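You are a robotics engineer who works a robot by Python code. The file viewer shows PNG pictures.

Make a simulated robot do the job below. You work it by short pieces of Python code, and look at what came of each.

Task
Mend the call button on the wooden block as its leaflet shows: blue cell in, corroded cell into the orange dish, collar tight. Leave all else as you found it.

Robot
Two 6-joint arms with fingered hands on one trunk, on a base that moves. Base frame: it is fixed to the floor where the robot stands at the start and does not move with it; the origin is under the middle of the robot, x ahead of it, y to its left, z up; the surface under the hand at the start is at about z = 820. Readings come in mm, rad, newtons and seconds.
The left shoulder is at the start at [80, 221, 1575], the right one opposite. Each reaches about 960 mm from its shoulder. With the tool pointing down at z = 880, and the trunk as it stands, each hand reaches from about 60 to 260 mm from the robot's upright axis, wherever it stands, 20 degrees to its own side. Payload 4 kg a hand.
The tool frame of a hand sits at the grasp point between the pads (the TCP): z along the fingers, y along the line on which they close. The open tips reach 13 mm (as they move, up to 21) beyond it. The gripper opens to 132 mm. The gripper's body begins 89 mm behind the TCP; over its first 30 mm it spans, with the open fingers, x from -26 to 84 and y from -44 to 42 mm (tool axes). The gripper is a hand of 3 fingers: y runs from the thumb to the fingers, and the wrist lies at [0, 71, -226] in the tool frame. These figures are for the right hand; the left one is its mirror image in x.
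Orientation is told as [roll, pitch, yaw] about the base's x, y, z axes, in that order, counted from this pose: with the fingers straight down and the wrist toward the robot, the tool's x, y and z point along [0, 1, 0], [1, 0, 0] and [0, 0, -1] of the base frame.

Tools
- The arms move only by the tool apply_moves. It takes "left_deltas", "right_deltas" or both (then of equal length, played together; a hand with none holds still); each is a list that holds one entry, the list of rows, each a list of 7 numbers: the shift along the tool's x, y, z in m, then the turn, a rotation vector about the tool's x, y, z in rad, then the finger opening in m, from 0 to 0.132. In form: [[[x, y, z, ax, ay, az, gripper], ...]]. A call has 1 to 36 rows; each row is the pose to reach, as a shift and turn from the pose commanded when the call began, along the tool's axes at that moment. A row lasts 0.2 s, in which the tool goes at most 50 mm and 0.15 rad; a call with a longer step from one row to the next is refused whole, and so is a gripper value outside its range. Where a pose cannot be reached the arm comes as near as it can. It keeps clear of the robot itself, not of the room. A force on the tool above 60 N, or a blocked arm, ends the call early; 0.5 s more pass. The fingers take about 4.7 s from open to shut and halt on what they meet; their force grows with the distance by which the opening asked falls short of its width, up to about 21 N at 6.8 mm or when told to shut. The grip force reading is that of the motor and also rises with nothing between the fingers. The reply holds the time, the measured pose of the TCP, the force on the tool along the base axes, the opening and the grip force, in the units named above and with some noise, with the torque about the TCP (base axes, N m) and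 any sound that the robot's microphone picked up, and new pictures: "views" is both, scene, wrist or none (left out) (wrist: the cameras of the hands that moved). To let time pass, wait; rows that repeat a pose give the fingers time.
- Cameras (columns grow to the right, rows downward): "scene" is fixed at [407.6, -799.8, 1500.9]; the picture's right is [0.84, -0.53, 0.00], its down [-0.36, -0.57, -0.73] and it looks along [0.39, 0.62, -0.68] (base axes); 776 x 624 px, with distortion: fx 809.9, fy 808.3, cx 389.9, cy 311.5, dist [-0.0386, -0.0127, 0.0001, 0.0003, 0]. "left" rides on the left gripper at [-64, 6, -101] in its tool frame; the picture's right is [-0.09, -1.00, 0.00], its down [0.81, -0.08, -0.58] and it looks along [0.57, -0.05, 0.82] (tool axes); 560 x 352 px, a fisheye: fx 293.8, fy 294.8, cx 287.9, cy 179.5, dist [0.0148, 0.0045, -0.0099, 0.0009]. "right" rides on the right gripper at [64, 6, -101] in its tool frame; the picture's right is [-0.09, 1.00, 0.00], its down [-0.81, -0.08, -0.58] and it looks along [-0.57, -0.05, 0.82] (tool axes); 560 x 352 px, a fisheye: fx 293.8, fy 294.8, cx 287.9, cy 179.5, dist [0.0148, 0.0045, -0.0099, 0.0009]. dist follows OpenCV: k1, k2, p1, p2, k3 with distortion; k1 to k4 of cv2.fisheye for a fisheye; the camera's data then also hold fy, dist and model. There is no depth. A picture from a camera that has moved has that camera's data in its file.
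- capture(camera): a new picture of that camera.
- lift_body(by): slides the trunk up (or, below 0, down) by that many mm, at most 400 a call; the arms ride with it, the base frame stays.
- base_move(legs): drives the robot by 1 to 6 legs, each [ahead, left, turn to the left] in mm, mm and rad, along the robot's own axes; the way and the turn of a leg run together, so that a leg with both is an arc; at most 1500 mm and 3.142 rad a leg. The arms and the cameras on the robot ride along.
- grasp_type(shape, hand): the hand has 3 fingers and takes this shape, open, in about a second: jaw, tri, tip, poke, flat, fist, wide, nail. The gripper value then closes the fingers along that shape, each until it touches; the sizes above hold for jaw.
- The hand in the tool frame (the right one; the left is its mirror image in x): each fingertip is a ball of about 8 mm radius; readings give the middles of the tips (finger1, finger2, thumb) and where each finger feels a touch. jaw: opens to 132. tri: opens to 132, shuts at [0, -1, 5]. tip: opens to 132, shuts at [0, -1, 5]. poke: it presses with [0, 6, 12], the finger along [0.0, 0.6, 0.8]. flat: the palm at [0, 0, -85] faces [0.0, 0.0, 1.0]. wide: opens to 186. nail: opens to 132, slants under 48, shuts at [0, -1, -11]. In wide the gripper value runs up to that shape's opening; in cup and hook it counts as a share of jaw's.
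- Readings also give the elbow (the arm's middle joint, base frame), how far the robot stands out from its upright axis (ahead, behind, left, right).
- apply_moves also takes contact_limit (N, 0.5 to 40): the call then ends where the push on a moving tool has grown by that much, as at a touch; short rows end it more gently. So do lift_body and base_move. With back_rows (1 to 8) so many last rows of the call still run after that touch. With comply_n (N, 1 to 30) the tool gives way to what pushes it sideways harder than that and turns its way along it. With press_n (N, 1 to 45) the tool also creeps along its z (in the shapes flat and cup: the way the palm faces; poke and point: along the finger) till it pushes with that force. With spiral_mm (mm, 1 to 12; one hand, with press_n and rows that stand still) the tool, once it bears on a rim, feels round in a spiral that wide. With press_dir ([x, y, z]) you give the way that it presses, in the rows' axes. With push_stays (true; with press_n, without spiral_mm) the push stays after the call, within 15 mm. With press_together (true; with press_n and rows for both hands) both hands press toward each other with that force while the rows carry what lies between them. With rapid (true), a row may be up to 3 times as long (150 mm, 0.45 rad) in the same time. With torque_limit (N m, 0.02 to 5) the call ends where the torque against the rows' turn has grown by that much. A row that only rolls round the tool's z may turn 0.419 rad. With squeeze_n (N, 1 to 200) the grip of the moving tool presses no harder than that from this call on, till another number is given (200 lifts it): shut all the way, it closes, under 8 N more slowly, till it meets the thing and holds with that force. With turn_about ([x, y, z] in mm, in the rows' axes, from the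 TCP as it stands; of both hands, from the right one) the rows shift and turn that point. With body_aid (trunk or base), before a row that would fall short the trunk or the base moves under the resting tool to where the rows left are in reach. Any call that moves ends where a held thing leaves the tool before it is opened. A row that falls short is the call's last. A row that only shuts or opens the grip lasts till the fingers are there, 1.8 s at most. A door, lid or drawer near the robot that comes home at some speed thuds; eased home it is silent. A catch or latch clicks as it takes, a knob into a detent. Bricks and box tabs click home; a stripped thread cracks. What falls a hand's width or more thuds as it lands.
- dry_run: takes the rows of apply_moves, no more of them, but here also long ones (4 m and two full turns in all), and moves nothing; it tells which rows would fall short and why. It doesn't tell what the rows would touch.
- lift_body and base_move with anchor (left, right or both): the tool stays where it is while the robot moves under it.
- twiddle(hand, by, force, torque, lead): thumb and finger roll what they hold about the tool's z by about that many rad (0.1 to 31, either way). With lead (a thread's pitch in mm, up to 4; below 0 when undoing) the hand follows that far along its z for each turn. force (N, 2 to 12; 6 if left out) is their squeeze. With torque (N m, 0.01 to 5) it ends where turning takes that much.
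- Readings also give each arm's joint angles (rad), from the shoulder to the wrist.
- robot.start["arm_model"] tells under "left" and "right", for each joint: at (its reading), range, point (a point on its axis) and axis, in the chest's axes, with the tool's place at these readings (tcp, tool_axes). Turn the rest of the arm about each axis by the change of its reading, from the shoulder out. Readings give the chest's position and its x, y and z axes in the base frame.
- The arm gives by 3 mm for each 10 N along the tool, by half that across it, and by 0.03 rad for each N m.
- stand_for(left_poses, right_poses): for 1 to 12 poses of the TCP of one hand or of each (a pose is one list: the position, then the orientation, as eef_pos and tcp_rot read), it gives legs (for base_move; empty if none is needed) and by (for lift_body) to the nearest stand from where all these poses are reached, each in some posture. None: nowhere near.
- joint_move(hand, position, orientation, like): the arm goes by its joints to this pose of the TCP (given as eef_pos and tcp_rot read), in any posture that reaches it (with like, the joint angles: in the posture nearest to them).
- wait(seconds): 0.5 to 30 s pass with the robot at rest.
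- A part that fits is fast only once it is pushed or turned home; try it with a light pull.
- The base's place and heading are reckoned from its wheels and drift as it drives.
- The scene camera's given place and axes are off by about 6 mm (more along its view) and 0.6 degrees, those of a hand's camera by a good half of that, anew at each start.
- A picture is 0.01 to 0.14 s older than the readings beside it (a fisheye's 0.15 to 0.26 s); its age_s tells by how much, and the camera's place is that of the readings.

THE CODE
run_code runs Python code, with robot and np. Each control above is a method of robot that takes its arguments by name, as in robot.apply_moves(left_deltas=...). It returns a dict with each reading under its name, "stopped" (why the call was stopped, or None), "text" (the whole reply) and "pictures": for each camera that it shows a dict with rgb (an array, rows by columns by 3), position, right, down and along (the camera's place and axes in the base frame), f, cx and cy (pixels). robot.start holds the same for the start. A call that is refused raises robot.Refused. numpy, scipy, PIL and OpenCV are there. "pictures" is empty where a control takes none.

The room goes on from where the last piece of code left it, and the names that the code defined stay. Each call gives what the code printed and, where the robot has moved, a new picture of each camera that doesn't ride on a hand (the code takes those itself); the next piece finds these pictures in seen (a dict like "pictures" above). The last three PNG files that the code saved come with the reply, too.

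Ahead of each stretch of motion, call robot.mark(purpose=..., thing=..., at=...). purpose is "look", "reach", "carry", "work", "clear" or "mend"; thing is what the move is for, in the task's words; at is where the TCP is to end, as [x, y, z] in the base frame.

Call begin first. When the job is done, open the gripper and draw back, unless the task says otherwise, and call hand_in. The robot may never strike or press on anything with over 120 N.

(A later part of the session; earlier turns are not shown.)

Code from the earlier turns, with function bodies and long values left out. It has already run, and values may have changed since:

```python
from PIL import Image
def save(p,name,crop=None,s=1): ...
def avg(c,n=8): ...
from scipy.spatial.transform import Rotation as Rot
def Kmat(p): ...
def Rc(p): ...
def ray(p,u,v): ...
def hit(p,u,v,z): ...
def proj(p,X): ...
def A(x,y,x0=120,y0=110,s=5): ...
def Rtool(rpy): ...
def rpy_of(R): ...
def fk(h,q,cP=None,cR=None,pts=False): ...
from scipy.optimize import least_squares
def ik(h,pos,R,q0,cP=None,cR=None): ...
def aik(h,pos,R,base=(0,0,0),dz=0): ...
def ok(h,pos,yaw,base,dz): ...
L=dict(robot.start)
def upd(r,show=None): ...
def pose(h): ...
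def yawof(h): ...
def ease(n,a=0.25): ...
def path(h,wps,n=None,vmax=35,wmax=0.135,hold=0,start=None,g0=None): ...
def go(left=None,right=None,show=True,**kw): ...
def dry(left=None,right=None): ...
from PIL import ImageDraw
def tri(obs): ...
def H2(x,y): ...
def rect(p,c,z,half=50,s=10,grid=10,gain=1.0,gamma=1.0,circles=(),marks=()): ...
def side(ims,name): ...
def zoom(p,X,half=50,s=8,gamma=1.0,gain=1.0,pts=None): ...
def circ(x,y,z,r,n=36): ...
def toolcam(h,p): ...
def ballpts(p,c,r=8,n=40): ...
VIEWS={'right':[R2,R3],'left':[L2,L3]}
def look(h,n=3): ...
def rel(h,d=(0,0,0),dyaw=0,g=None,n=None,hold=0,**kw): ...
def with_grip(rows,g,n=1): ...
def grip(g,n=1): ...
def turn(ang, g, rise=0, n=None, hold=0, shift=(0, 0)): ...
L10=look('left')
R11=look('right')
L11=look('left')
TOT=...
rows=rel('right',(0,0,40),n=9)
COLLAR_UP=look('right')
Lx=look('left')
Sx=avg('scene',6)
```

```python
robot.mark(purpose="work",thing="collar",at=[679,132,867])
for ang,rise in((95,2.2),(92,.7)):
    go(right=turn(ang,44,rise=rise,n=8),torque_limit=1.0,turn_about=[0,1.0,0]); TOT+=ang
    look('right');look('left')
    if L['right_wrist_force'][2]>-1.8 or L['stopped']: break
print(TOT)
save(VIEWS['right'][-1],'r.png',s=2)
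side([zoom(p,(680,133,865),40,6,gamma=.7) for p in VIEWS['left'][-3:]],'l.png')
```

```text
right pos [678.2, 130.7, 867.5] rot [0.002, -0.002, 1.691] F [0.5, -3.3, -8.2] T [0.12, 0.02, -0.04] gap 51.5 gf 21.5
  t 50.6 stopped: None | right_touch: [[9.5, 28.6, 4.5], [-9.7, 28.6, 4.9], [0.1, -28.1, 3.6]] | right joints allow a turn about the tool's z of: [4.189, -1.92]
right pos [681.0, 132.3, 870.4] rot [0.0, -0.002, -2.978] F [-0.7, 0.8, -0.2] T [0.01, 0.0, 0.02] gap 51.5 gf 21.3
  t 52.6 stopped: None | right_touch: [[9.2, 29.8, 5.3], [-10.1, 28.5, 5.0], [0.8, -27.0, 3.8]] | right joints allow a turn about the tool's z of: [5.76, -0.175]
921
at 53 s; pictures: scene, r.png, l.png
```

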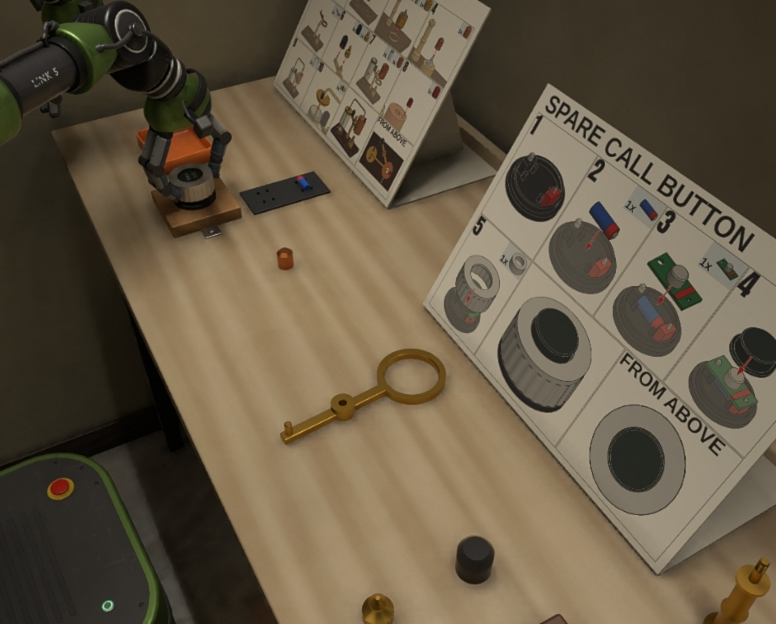

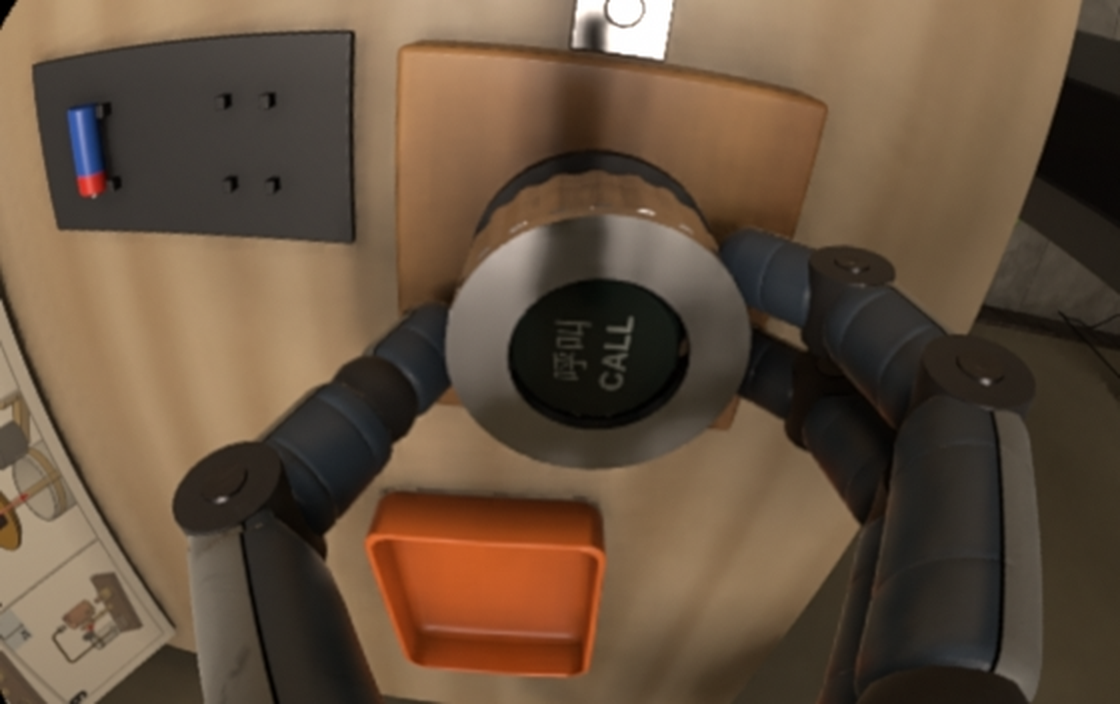

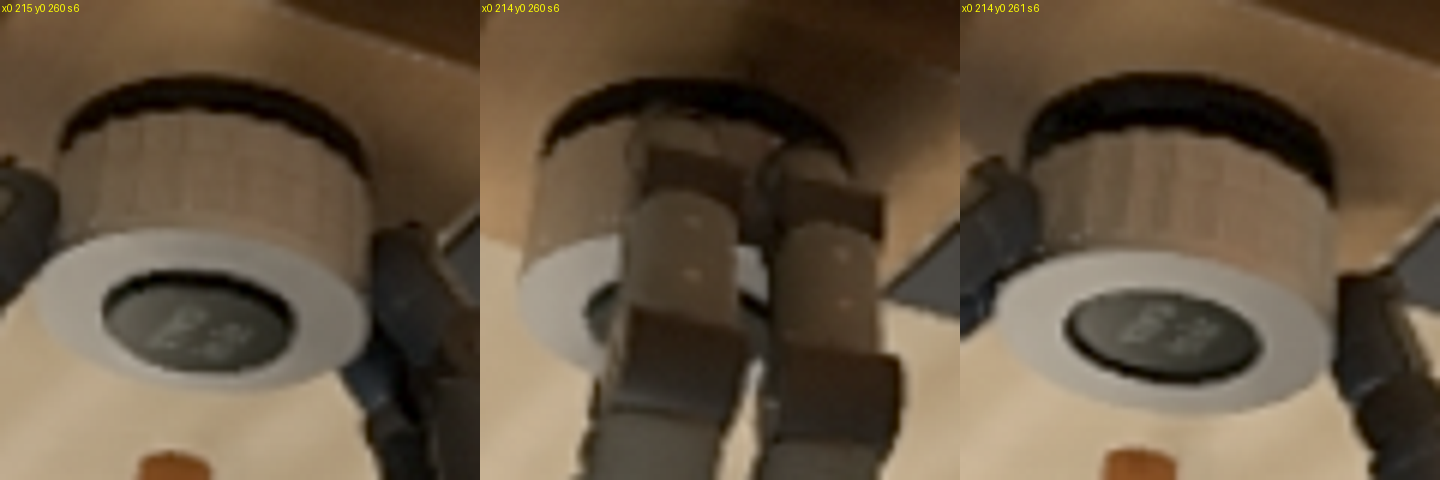

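```python
COLLAR_OFF=VIEWS['right'][-1]
robot.mark(purpose="carry",thing="collar",at=[615,-70,839])
go(right=rel('right',(0,0,38),n=8),contact_limit=6)
COLLAR_UP=look('right');Lx=look('left')
Sx=avg('scene',4)
side([zoom(Lx,(680,133,865),45,8,gamma=.7),zoom(Sx,(193,185),45,8,gamma=.7)],'l.png')
save(COLLAR_UP,'r.png',s=2)
rows=path('right',[(660,60,912,176,44),(618,-60,880,152,44),(615,-70,848,150,44)])
dry(right=rows)
```

```text
right pos [680.5, 131.7, 908.3] rot [0.002, -0.003, -2.981] F [-0.4, -0.5, 0.4] T [0.0, 0.02, -0.01] gap 51.5 gf 21.3
  t 54.9 stopped: None | right_touch: [[8.5, 30.7, 6.0], [-9.9, 28.6, 5.4], [0.8, -28.1, 4.6]] | right joints allow a turn about the tool's z of: [1.92, -0.175]
every row is in reach
right fingertips at the last pose, as now bent (base frame): [[579.0, -62.0, 842.0], [591.0, -42.0, 842.0], [644.0, -86.0, 844.0]]
at 55 s; pictures: scene, l.png, r.png
```

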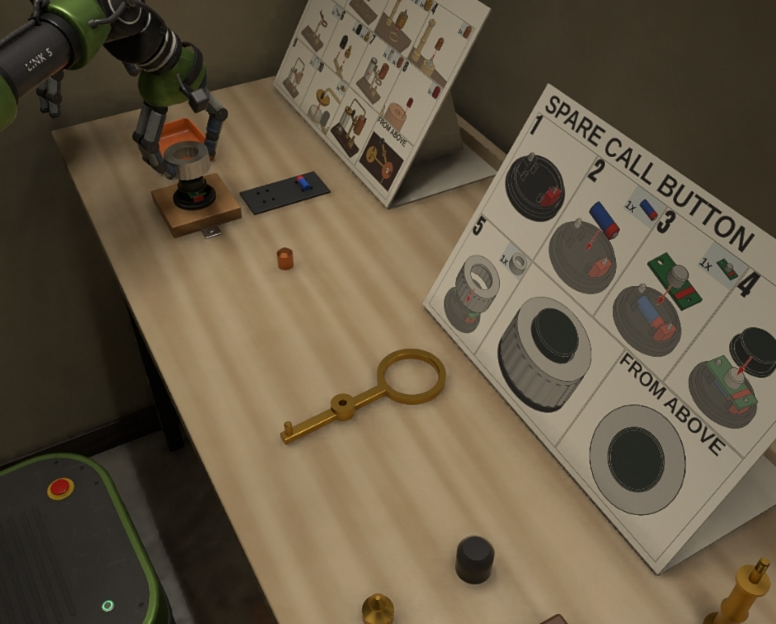

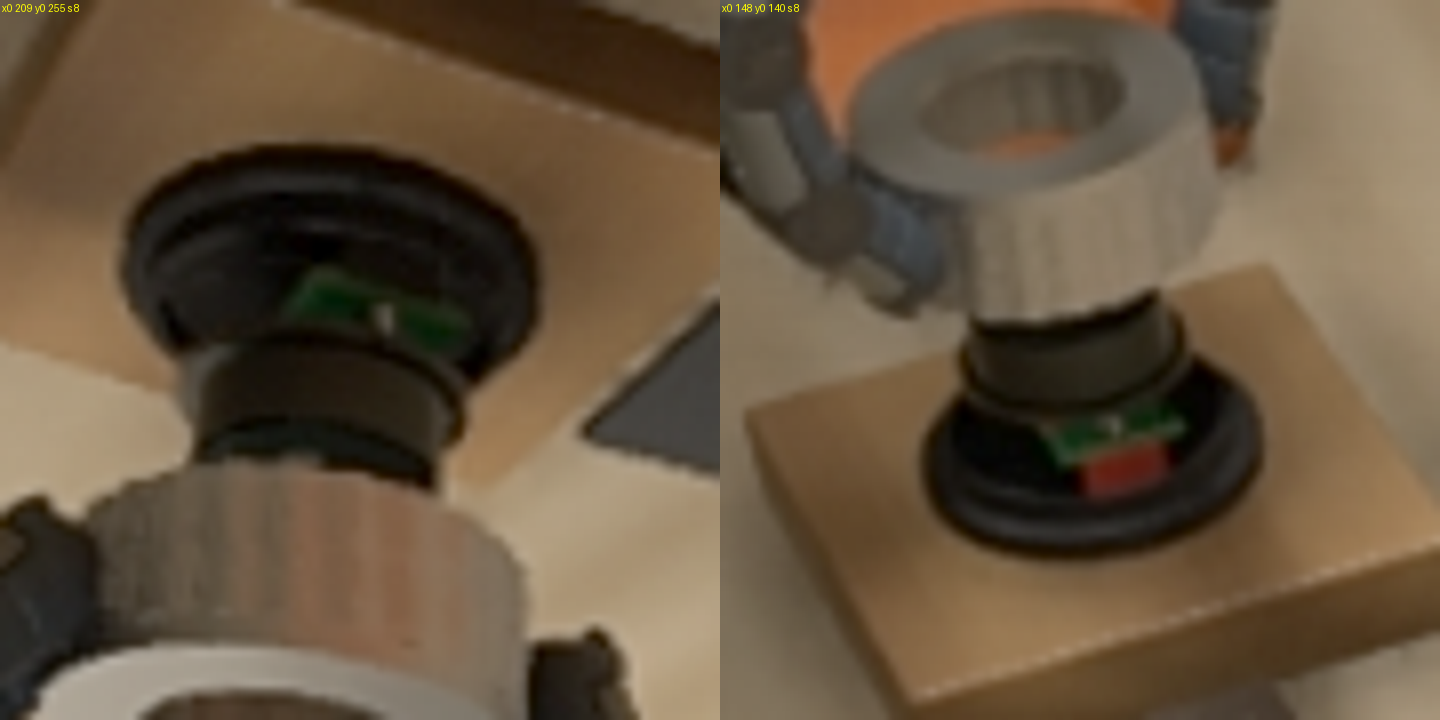

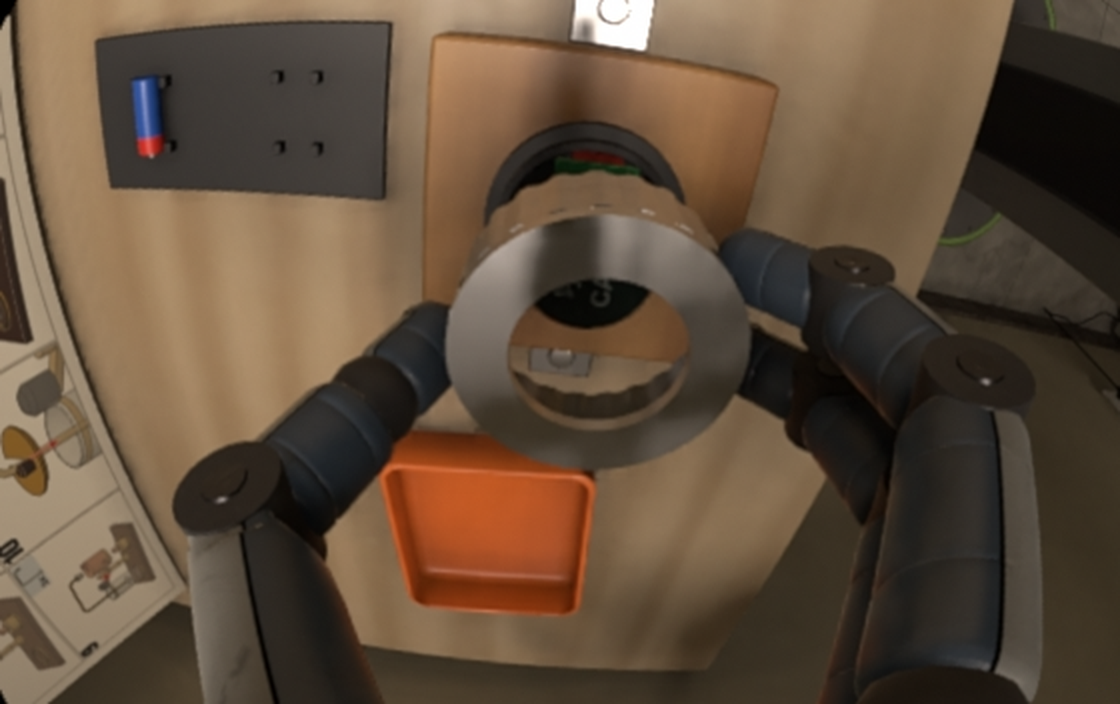

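```python
go(right=rows)
go(right=rel('right',(0,0,-16),n=8),contact_limit=2.5)
COLLAR_DOWN=look('right');Lx=look('left')
Sx=avg('scene',8)
side([zoom(Lx,(680,133,865),40,9,gamma=.6),zoom(Sx,(193,190),36,10,gamma=.6)],'l.png')
save(COLLAR_DOWN,'r.png',s=2)
```

```text
right pos [616.1, -69.0, 846.8] rot [0.002, 0.005, 2.62] F [0.1, 0.3, -0.3] T [-0.05, 0.0, -0.03] gap 51.6 gf 20.7
  t 57.4 stopped: None | right_touch: [[8.8, 30.0, 4.4], [-10.1, 28.0, 4.3], [0.8, -27.5, 4.0]] | right joints allow a turn about the tool's z of: [1.745, -0.524]
right pos [613.9, -69.2, 836.8] rot [0.002, 0.003, 2.62] F [0.4, 0.6, 0.6] T [-0.02, 0.03, -0.01] gap 51.6 gf 21.5
  t 59.4 stopped: stopped in row 8 (right hand): the force on the tool changed by as much as was asked; the commanded pose now lies on the row's line, as far along as the tool got | right_touch: [[8.8, 29.6, 5.0], [-9.8, 29.1, 4.9], [0.9, -28.6, 4.3]] | right joints allow a turn about the tool's z of: [1.92, -0.524] | stopped in row 8 (right hand): the force on the tool changed by as much as was asked; the commanded pose now lies on the row's line, as far along as the tool got
at 59 s; pictures: scene, l.png, r.png
```

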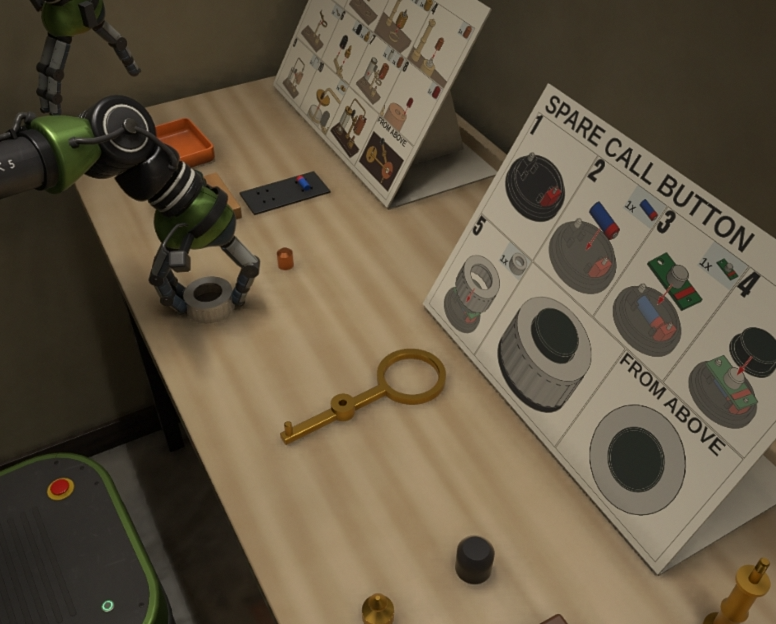

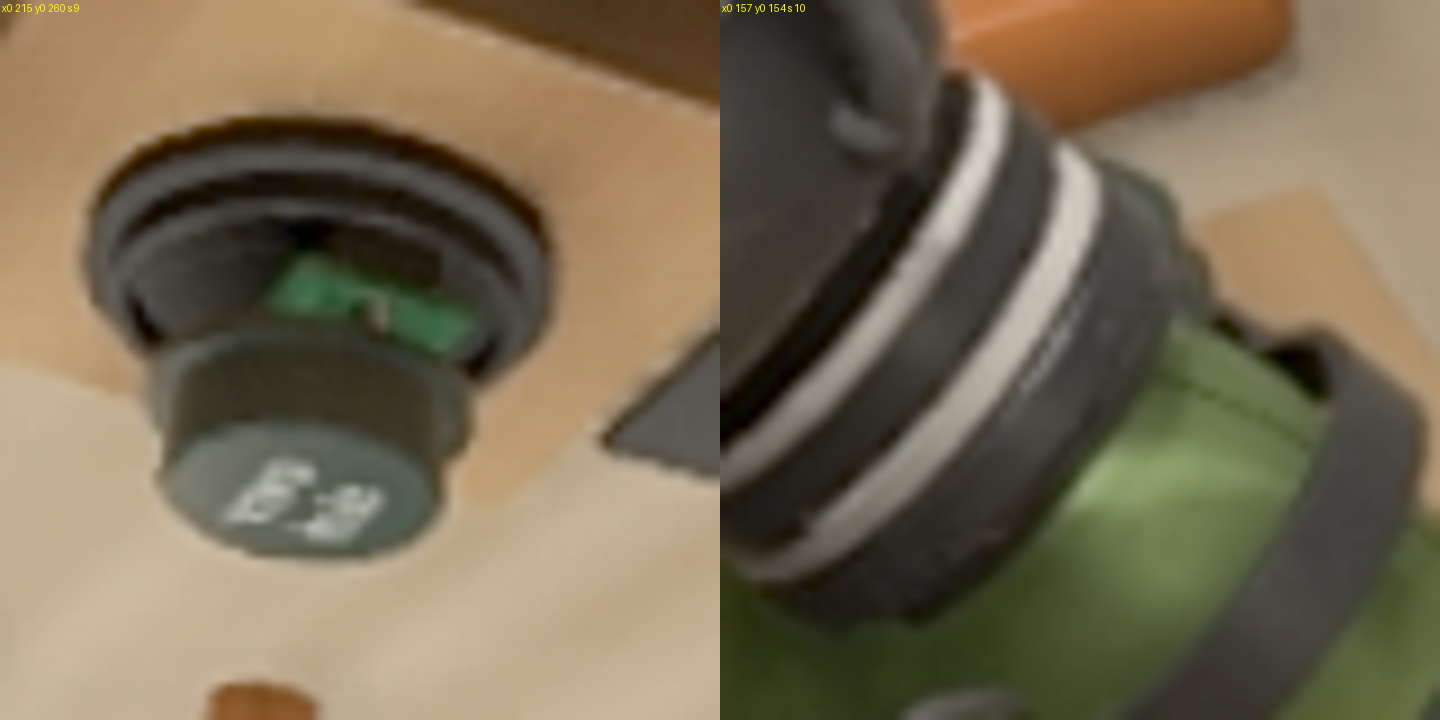

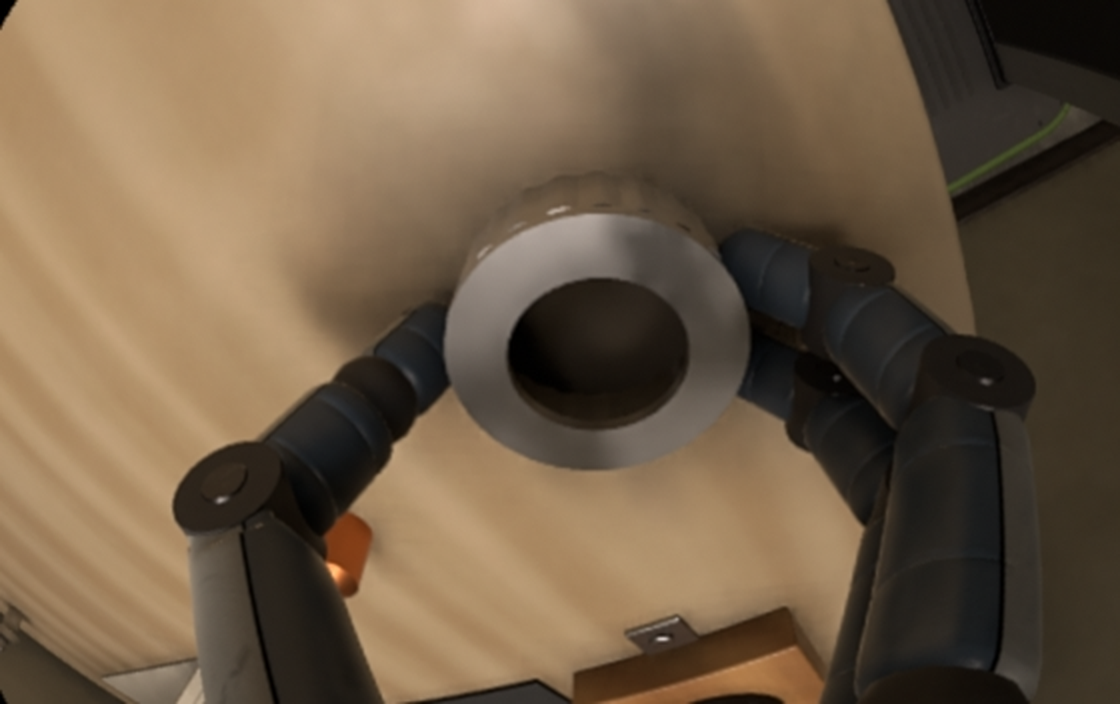

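```python
robot.mark(purpose="clear",thing="collar",at=[614,-69,880])
go(right=grip(70))
COLLAR_REL=look('right')
robot.mark(purpose="reach",thing="cap of the call button",at=[680,131.5,875])
p,_=pose('right')
go(right=path('right',[(p[0],p[1],875,150,70),(650,30,915,163,60),(680,131.5,900,176.5,50)]))
Rx=look('right');Lx=look('left')
Sx=avg('scene',8)
side([zoom(Rx,(680,132,865),72,5,gamma=.6),zoom(Sx,(193,190),36,10,gamma=.6)],'l.png')
save(Rx,'r.png',s=2)
```

```text
right pos [613.8, -69.2, 836.9] rot [0.002, 0.005, 2.62] F [0.5, 0.0, -0.4] T [-0.02, -0.04, 0.01] gap 68.8 gf 0.0
  t 60.5 stopped: None | left_mean force: [0.0, 0.11, 0.07] | right_mean force: [0.09, -0.22, 0.02] | right joints allow a turn about the tool's z of: [1.92, -0.524]
right pos [680.6, 130.4, 900.7] rot [-0.002, -0.003, 3.074] F [0.5, -0.6, 0.3] T [0.01, -0.04, 0.02] gap 50.6 gf 0.1
  t 63.1 stopped: None | right joints allow a turn about the tool's z of: [1.745, -0.524]
at 63 s; pictures: scene, l.png, r.png
```

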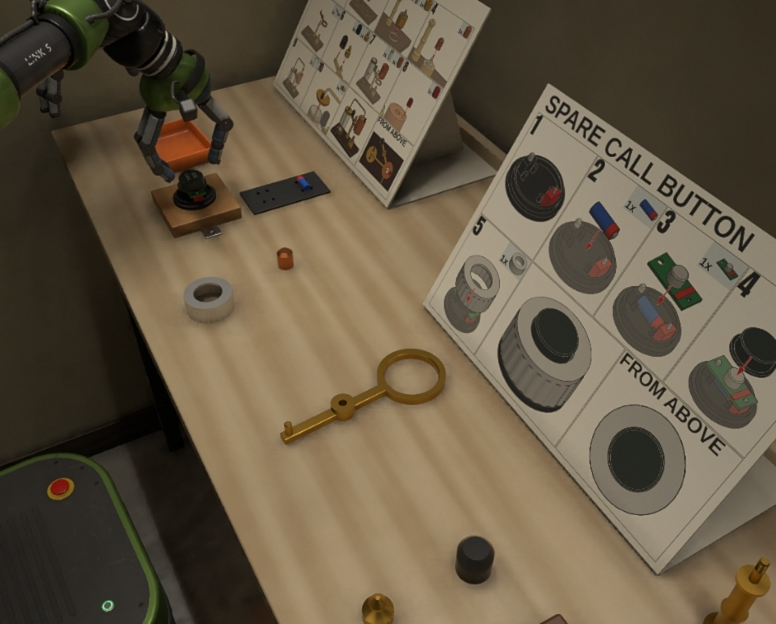

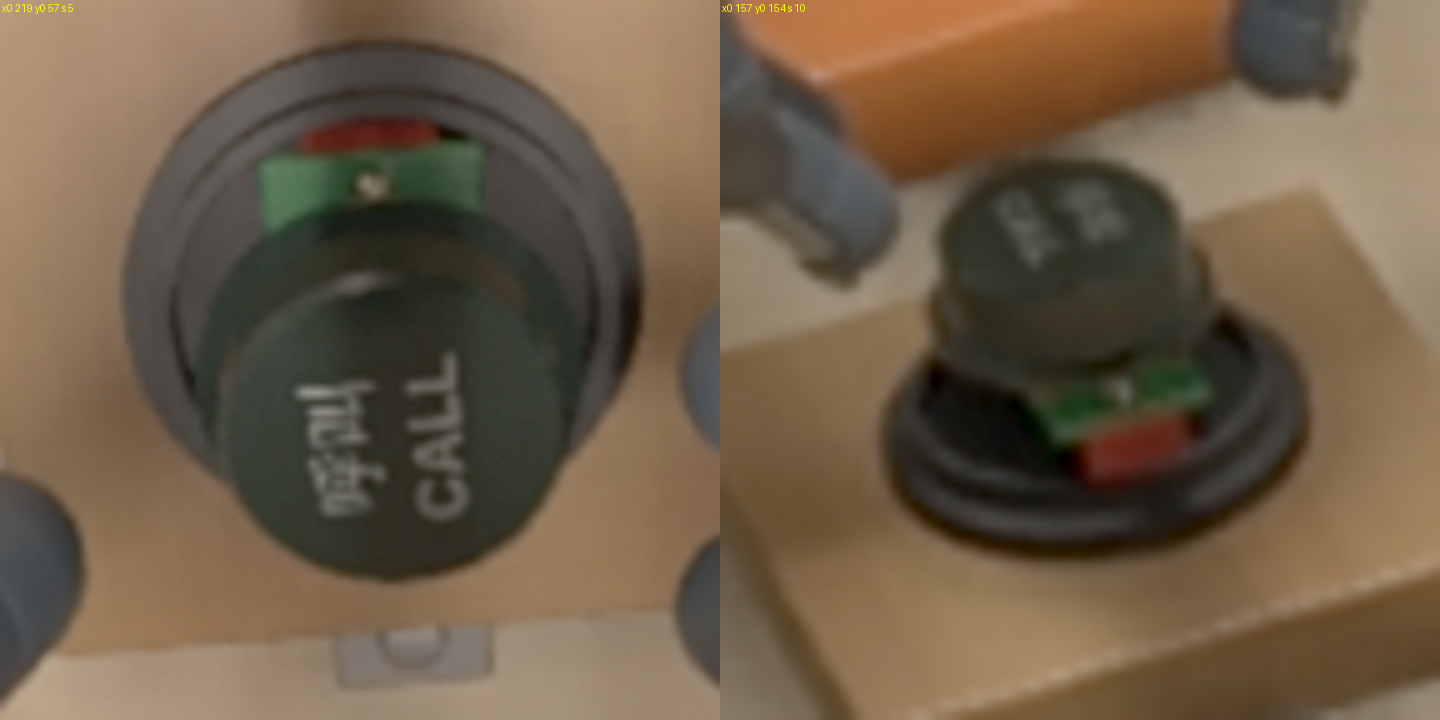

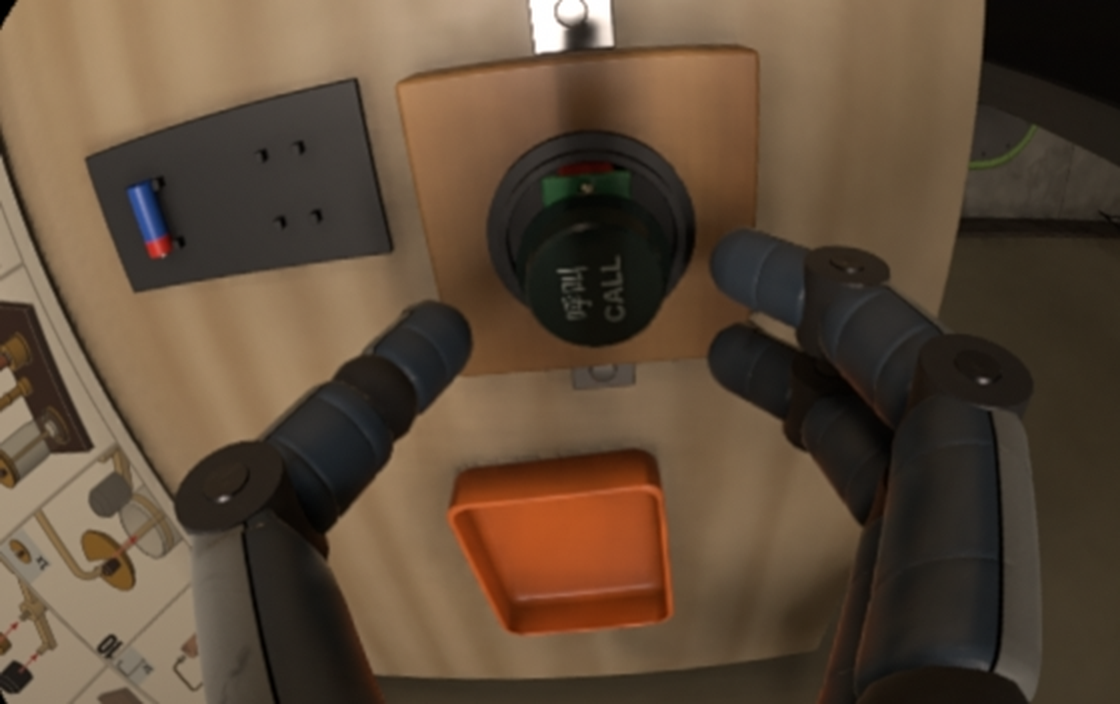

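```python
from scipy.ndimage import map_coordinates, gaussian_filter
def mk(p,pos,R):
    q=dict(p);q['position']=np.array(pos,float);q['right'],q['down'],q['along']=R[:,0],R[:,1],R[:,2];return q
def fproj(p,pos,R,X):
    Y=(X-pos)@R; r=np.hypot(Y[:,0],Y[:,1])+1e-9; th=np.arctan2(r,Y[:,2]); k=p['dist']
    td=th*(1+k[0]*th**2+k[1]*th**4+k[2]*th**6+k[3]*th**8)
    return np.c_[p['cx']+p['f']*td*Y[:,0]/r,p['cy']+p['fy']*td*Y[:,1]/r]
WB={'right':(np.array([678.6,131.6,838.3]),Rot.from_euler('z',-3.5,degrees=True).as_matrix())}
WB['left']=WB['right']
CAMD={'right':np.array([0.5,-3.3,0,0,0,0.]),'left':np.zeros(6)}  # correction in tool axes
NOM={'right':(np.array([64,6,-101.]),Rc(toolcam('right',Rx))),'left':(np.array([-64,6,-101.]),Rc(toolcam('left',Lx)))}
for h,sg in(('right',1),('left',-1)):
    al=np.array([-0.574*sg,-0.054,0.817]);al/=np.linalg.norm(al); ri=np.array([-0.0933,0.9956*sg,0]);ri-=al*(ri@al);ri/=np.linalg.norm(ri)
    NOM[h]=(NOM[h][0],np.array([ri,np.cross(al,ri),al]).T)
def toolpose_from_cam(h,p):
    R=Rc(p)@NOM[h][1].T; return p['position']-R@NOM[h][0],R
def EC(h): return NOM[h][0]+CAMD[h][:3],Rot.from_rotvec(CAMD[h][3:]).as_matrix()@NOM[h][1]
def prior(h,p):
    t,R=toolpose_from_cam(h,p); c,Rr=EC(h); o,Rb=WB[h]
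    return Rb.T@(t+R@c-o),Rb.T@R@Rr
MP=np.array([127.,-23.,-16.5,60,30,0.,29.7,3.0,18.0])  # mat cx,cy,z,hl,hw,yaw; disc r,z; block height
def model(mp,cam):
    X=[];T=[];K=[]   # point, outward normal (horizontal), kind
    t=np.linspace(-46,46,24)
    for n in np.array([[1,0],[-1,0],[0,1],[0,-1.]]):
        e=np.array([-n[1],n[0]]); out=cam[:2]@n>50
        for a in t:
            X.append([*(50*n+a*e),-mp[8] if out else -0.3]);T.append([*n,0]);K.append(3 if (abs(n[1])>0 and abs(a)<22) else 0)
    c,s=np.cos(mp[5]),np.sin(mp[5]);Rm=np.array([[c,-s],[s,c]])
    for n,d,l,m in(([1,0],mp[3],mp[4],12),([-1,0],mp[3],mp[4],12),([0,1],mp[4],mp[3],24),([0,-1],mp[4],mp[3],24)):
        n=Rm@np.array(n,float);e=np.array([-n[1],n[0]]); out=(cam[:2]-MP[:2])@n>d
        for a in np.linspace(-.93,.93,m):
            X.append([*(mp[:2]+d*n+a*l*e),-mp[8] if out else mp[2]]);T.append([*n,0]);K.append(1)
    for a in np.arange(60)*2*np.pi/60:
        n=np.array([np.cos(a),np.sin(a)]); out=cam[:2]@n>29.7
        X.append([*(mp[6]*n),0 if out else mp[7]]);T.append([*n,0]);K.append(2)
    return np.array(X),np.array(T),np.array(K)
def measure(p,pos,R,X,T,K,w=4,usedisc=True):
    if 'sm' not in p: p['sm']=np.stack([gaussian_filter(p['rgb'][...,i].astype(float),0.6) for i in range(3)],-1)
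    im=p['sm']; uv=fproj(p,pos,R,X); tg=fproj(p,pos,R,X+0.5*np.cross([0,0,1.],T))-uv; tg/=np.linalg.norm(tg,axis=1)[:,None]
    nn=np.c_[-tg[:,1],tg[:,0]]; o=fproj(p,pos,R,X+0.5*T)-uv; nn*=np.sign((o*nn).sum(1))[:,None]
    ss=np.arange(-w-3,w+3.01,0.25); out=[]
    for i in range(len(X)):
        if K[i]==3 or (K[i]==2 and not usedisc): continue
        if not(8<uv[i,0]<552 and 8<uv[i,1]<344): continue
        pr=0
        for k in(-1.5,0,1.5):
            q=uv[i]+k*tg[i]+ss[:,None]*nn[i]
            pr=pr+np.stack([map_coordinates(im[...,c],[q[:,1],q[:,0]],order=1,mode='nearest') for c in range(3)],-1)/3
        g=np.linalg.norm(pr[4:]-pr[:-4],axis=1); s2=ss[2:-2]; g2=np.where(np.abs(s2)<=w,g,0); j=np.argmax(g2)
        if g[j]<7 or abs(s2[j])>=w: continue
        a=pr[max(0,j+2-10)];b=pr[min(len(pr)-1,j+2+10)]
        wood=lambda c:c[0]>60 and c[0]>1.3*c[2]
        if not wood(b): continue
        if K[i]==0 and not wood(a): continue
        if K[i] in(1,2) and a[0]>0.7*b[0]: continue
        sl=slice(max(0,j-5),j+6); ww=np.maximum(g[sl]-0.5*g[j],0); s=(ww*s2[sl]).sum()/ww.sum()
        out.append((i,*(uv[i]+s*nn[i]),*nn[i]))
    return np.array(out)
def resid(p,pos,R,X,M): return ((fproj(p,pos,R,X[M[:,0].astype(int)])-M[:,1:3])*M[:,3:5]).sum(1)
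def fit(h,p,usedisc=True,ws=(7,3,2),sr=0.004,verbose=False):
    p0,R0_=prior(h,p); x=np.zeros(6)
    for w in ws:
        pos,R=p0+x[:3],Rot.from_rotvec(x[3:]).as_matrix()@R0_
        X,T,K=model(MP,pos); M=measure(p,pos,R,X,T,K,w,usedisc)
        f=lambda x:np.r_[resid(p,p0+x[:3],Rot.from_rotvec(x[3:]).as_matrix()@R0_,X,M),0.5*x[:3]/3,0.5*x[3:]/sr]
        x=least_squares(f,x,loss='soft_l1' if w>3 else 'cauchy',f_scale=0.5,x_scale=[1,1,1,.005,.005,.005]).x
    pos,R=p0+x[:3],Rot.from_rotvec(x[3:]).as_matrix()@R0_
    r=resid(p,pos,R,X,M); p['B']=(pos,R);p['M']=M
    if verbose: print('n',len(M),'med',np.median(np.abs(r)).round(2),'d',x[:3],(x[3:]*1000).round(1))
    return mk(p,pos,R)
q=mk(Rx,*prior('right',Rx))
print([hit(q,*H2(*c),-16.5) for c in[(86,159),(356,78),(391,251),(136,292)]])
```

```text
[array([191.473, -51.408, -16.5  ]), array([ 69.381, -50.283, -16.5  ]), array([ 71.337,   9.893, -16.5  ]), array([192.471,   8.795, -16.5  ])]
at 63 s; pictures: none, as the robot has not moved
```

```python
MP[:2]=[131,-20.7]
VS=[v for v in VIEWS['right'] if v is not COLLAR_DOWN and v is not COLLAR_REL]
def bundle(VS):
    global MP
    n=len(VS); pri=[prior('right',v) for v in VS]
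    def f(x):
        mp=x[:9];out=[]
        for i,v in enumerate(VS):
            d=x[9+6*i:15+6*i];pos=v['B'][0]+d[:3];R=Rot.from_rotvec(d[3:]).as_matrix()@v['B'][1]
            X,_,_=model(mp,v['B'][0]); out.append(resid(v,pos,R,X,v['M'])); out.append(0.5*Rot.from_matrix(R@pri[i][1].T).as_rotvec()/0.01)
        out.append((mp-MP)*0.3)
        return np.concatenate(out)
    from scipy.sparse import lil_matrix
    m=sum(len(v['M'])+3 for v in VS)+9; Sp=lil_matrix((m,9+6*n));Sp[:,:9]=1;k=0
    for i,v in enumerate(VS): Sp[k:k+len(v['M'])+3,9+6*i:15+6*i]=1;k+=len(v['M'])+3
    s=least_squares(f,np.r_[MP,np.zeros(6*n)],loss='cauchy',f_scale=.5,jac_sparsity=Sp,x_scale=np.r_[1,1,1,1,1,.01,1,1,1,np.tile([1,1,1,.005,.005,.005],n)],max_nfev=30)
    MP=s.x[:9];print(MP)
def handeye(h,VS):
    def f(x):
        o=WB[h][0]+x[6:9];Rb=Rot.from_rotvec(x[9:12]).as_matrix()@WB[h][1]
        c=NOM[h][0]+x[:3];Rr=Rot.from_rotvec(x[3:6]).as_matrix()@NOM[h][1];out=[]
        for v in VS:
            t,R=toolpose_from_cam(h,v)
            Rt=Rb@v['B'][1]@Rr.T; tt=o+Rb@v['B'][0]-Rt@c
            out+= [(tt-t)/0.8,Rot.from_matrix(Rt@R.T).as_rotvec()/0.003]
        out+=[x[:3]/3,x[3:6]/0.005]
        return np.concatenate(out)
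    s=least_squares(f,np.r_[CAMD[h],np.zeros(6)]);x=s.x
    CAMD[h]=x[:6];WB[h]=(WB[h][0]+x[6:9],Rot.from_rotvec(x[9:12]).as_matrix()@WB[h][1])
    print('CAMD',x[:3],x[3:6]*1000,'WB',WB[h][0],Rot.from_matrix(WB[h][1]).as_rotvec(degrees=True))
    return s.fun[:-6].reshape(-1,6)*[.8,.8,.8,3,3,3]
def toolB(h,v):
    c,Rr=EC(h);Rt=v['B'][1]@Rr.T;return v['B'][0]-Rt@c,Rt
for it in range(2):
    for v in VS: fit('right',v,usedisc=v is Rx,verbose=it==1)
    bundle(VS)
    for v in VS: fit('right',v,usedisc=v is Rx)
    res=handeye('right',VS)
for v,r in zip(VS,res):
    t,R=toolB('right',v);print(t.round(2),np.degrees(rpy_of(R)).round(2),r.round(1))
q=mk(Rx,*Rx['B']);X,_,_=model(MP,q['position'])
im=Image.fromarray(Rx['rgb']).resize((1680,1056),Image.BICUBIC);d=ImageDraw.Draw(im)
for u,v in proj(q,X): d.ellipse([3*u+.5,3*v+.5,3*u+2.5,3*v+2.5],fill=(0,255,255))
im.save('a.png')
```

```text
[130.756 -20.905 -16.561  59.804  30.153   0.002  29.778   3.044  17.96 ]
CAMD [ 0.267 -2.765 -4.67 ] [-4.722  7.588  0.299] WB [679.274 132.162 844.302] [ 0.08   0.123 -3.673]
n 66 med 0.09 d [ 0.579  1.539 -1.553] [ 0.8  0.2 -0.3]
n 65 med 0.11 d [ 1.054  0.047 -0.331] [0.7 0.6 4.6]
n 53 med 0.11 d [-0.591 -0.973 -0.35 ] [2.9 0.3 2.8]
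n 37 med 0.07 d [ 1.178  0.484 -0.534] [0.5 8.8 2.7]
n 47 med 0.11 d [ 4.402 -0.724 -2.169] [ -0.6  17.8 -22.9]
n 104 med 0.21 d [ 0.151 -4.359  3.578] [23.8  2.4 10.4]
n 107 med 0.2 d [-1.489  2.939  0.422] [-13.2  -7.    4. ]
n 41 med 0.08 d [ 0.772 -0.65  -0.2  ] [0.4 3.8 1.5]
n 71 med 0.09 d [-0.51  -0.243  0.969] [-2.5 -4.1 -8.4]
n 66 med 0.19 d [-1.714 -2.679 -0.185] [ 19.6  -3.7 -18. ]
n 111 med 0.2 d [-1.428  2.613  1.514] [-19.   -3.7  -3.4]
n 38 med 0.08 d [1.468 1.766 0.481] [0.9 6.  0.4]
n 71 med 0.14 d [-1.104  0.533 -0.883] [-7.  -3.1 12.7]
n 78 med 0.17 d [-1.314  0.027 -0.452] [-3.5 -3.3 16. ]
n 93 med 0.09 d [-1.129 -1.358 -0.452] [ 15.5  -5.9 -18.6]
n 107 med 0.15 d [-0.503  3.297  2.577] [-25.6  -2.8  -2.2]
n 111 med 0.18 d [-0.528  4.991  0.456] [-25.6  -2.9  12.2]
n 147 med 0.31 d [-0.559  1.311 -0.075] [-8.5 -7.1 15.2]
[130.613 -21.048 -16.596  59.638  30.266   0.002  29.834   3.083  17.912]
CAMD [ 0.546 -2.675 -1.78 ] [-4.056  5.733  0.573] WB [679.4   132.133 841.547] [ 0.161  0.179 -3.678]
[  4.48  -0.51 152.95] [   0.31   -0.05 -111.14] [ 0.9  1.4 -1.5  0.9 -0.3 -0.1]
[  4.12  -0.95 112.52] [   0.26   -0.12 -111.09] [ 1.  -0.3 -0.3  0.8  0.1  4.8]
[-1.13  0.8  53.27] [   0.02   -0.08 -113.83] [-0.6 -0.8 -0.2  2.9 -0.3  2.9]
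[ 0.78  1.12 19.4 ] [  -0.37   -0.52 -113.8 ] [0.3 0.4 0.  1.1 8.3 2.9]
[-0.26  1.65 18.96] [ -0.66   0.17 -55.7 ] [  1.8   0.3  -1.1   2.2  14.4 -22.8]
[-0.84 -0.52 21.91] [ 0.64 -0.28 71.24] [ 0.4 -0.7  2.5  9.1  4.9 10.2]
[ 1.01  1.01 20.87] [   1.05    0.25 -166.92] [-0.9  1.4 -0.5 -7.9 -6.5  2.9]
[ 1.43  1.55 21.82] [   0.02   -0.08 -113.94] [ 0.4 -0.7  0.   0.6  3.4  1.7]
[-1.36  1.19 23.  ] [-0.05 -0.21  5.3 ] [-0.5 -0.7  1.1  1.1 -2.6 -8.9]
[ 0.56 -2.19 23.57] [ -0.29  -0.5  130.16] [ -0.4  -1.5   0.9  18.9  -0.8 -17.7]
[ 1.34  0.46 23.69] [   1.08    0.12 -167.15] [ -0.8   0.4   0.3 -12.4  -2.5  -4.6]
[ 1.18  1.93 23.94] [  -0.03   -0.38 -113.87] [1.  1.8 0.9 1.3 5.5 0.6]
[-1.72  0.87 24.8 ] [-0.39 -0.35  6.35] [ 0.1 -0.3 -0.5 -5.3 -1.6 12.3]
[-1.59  0.79 24.99] [-0.12 -0.36  6.5 ] [ 0.2 -0.5 -0.2  0.4 -1.7 15.5]
[-0.39 -0.97 25.65] [-0.07 -0.34 99.51] [ -0.   -0.6   0.2   6.9  -1.2 -19.1]
[ 0.94  1.99 30.22] [   1.1     0.34 -167.24] [ -0.6   0.1   0.5 -11.8  -7.4  -4.7]
[-0.36  1.32 65.88] [   0.69    0.35 -166.39] [-1.5  0.4 -1.4 -4.4 -6.6 10.4]
[ 1.46 -0.79 58.59] [   0.2     0.3  -179.29] [-0.7  0.1 -0.8 -2.2 -6.5 13.5]
at 63 s; pictures: a.png
```

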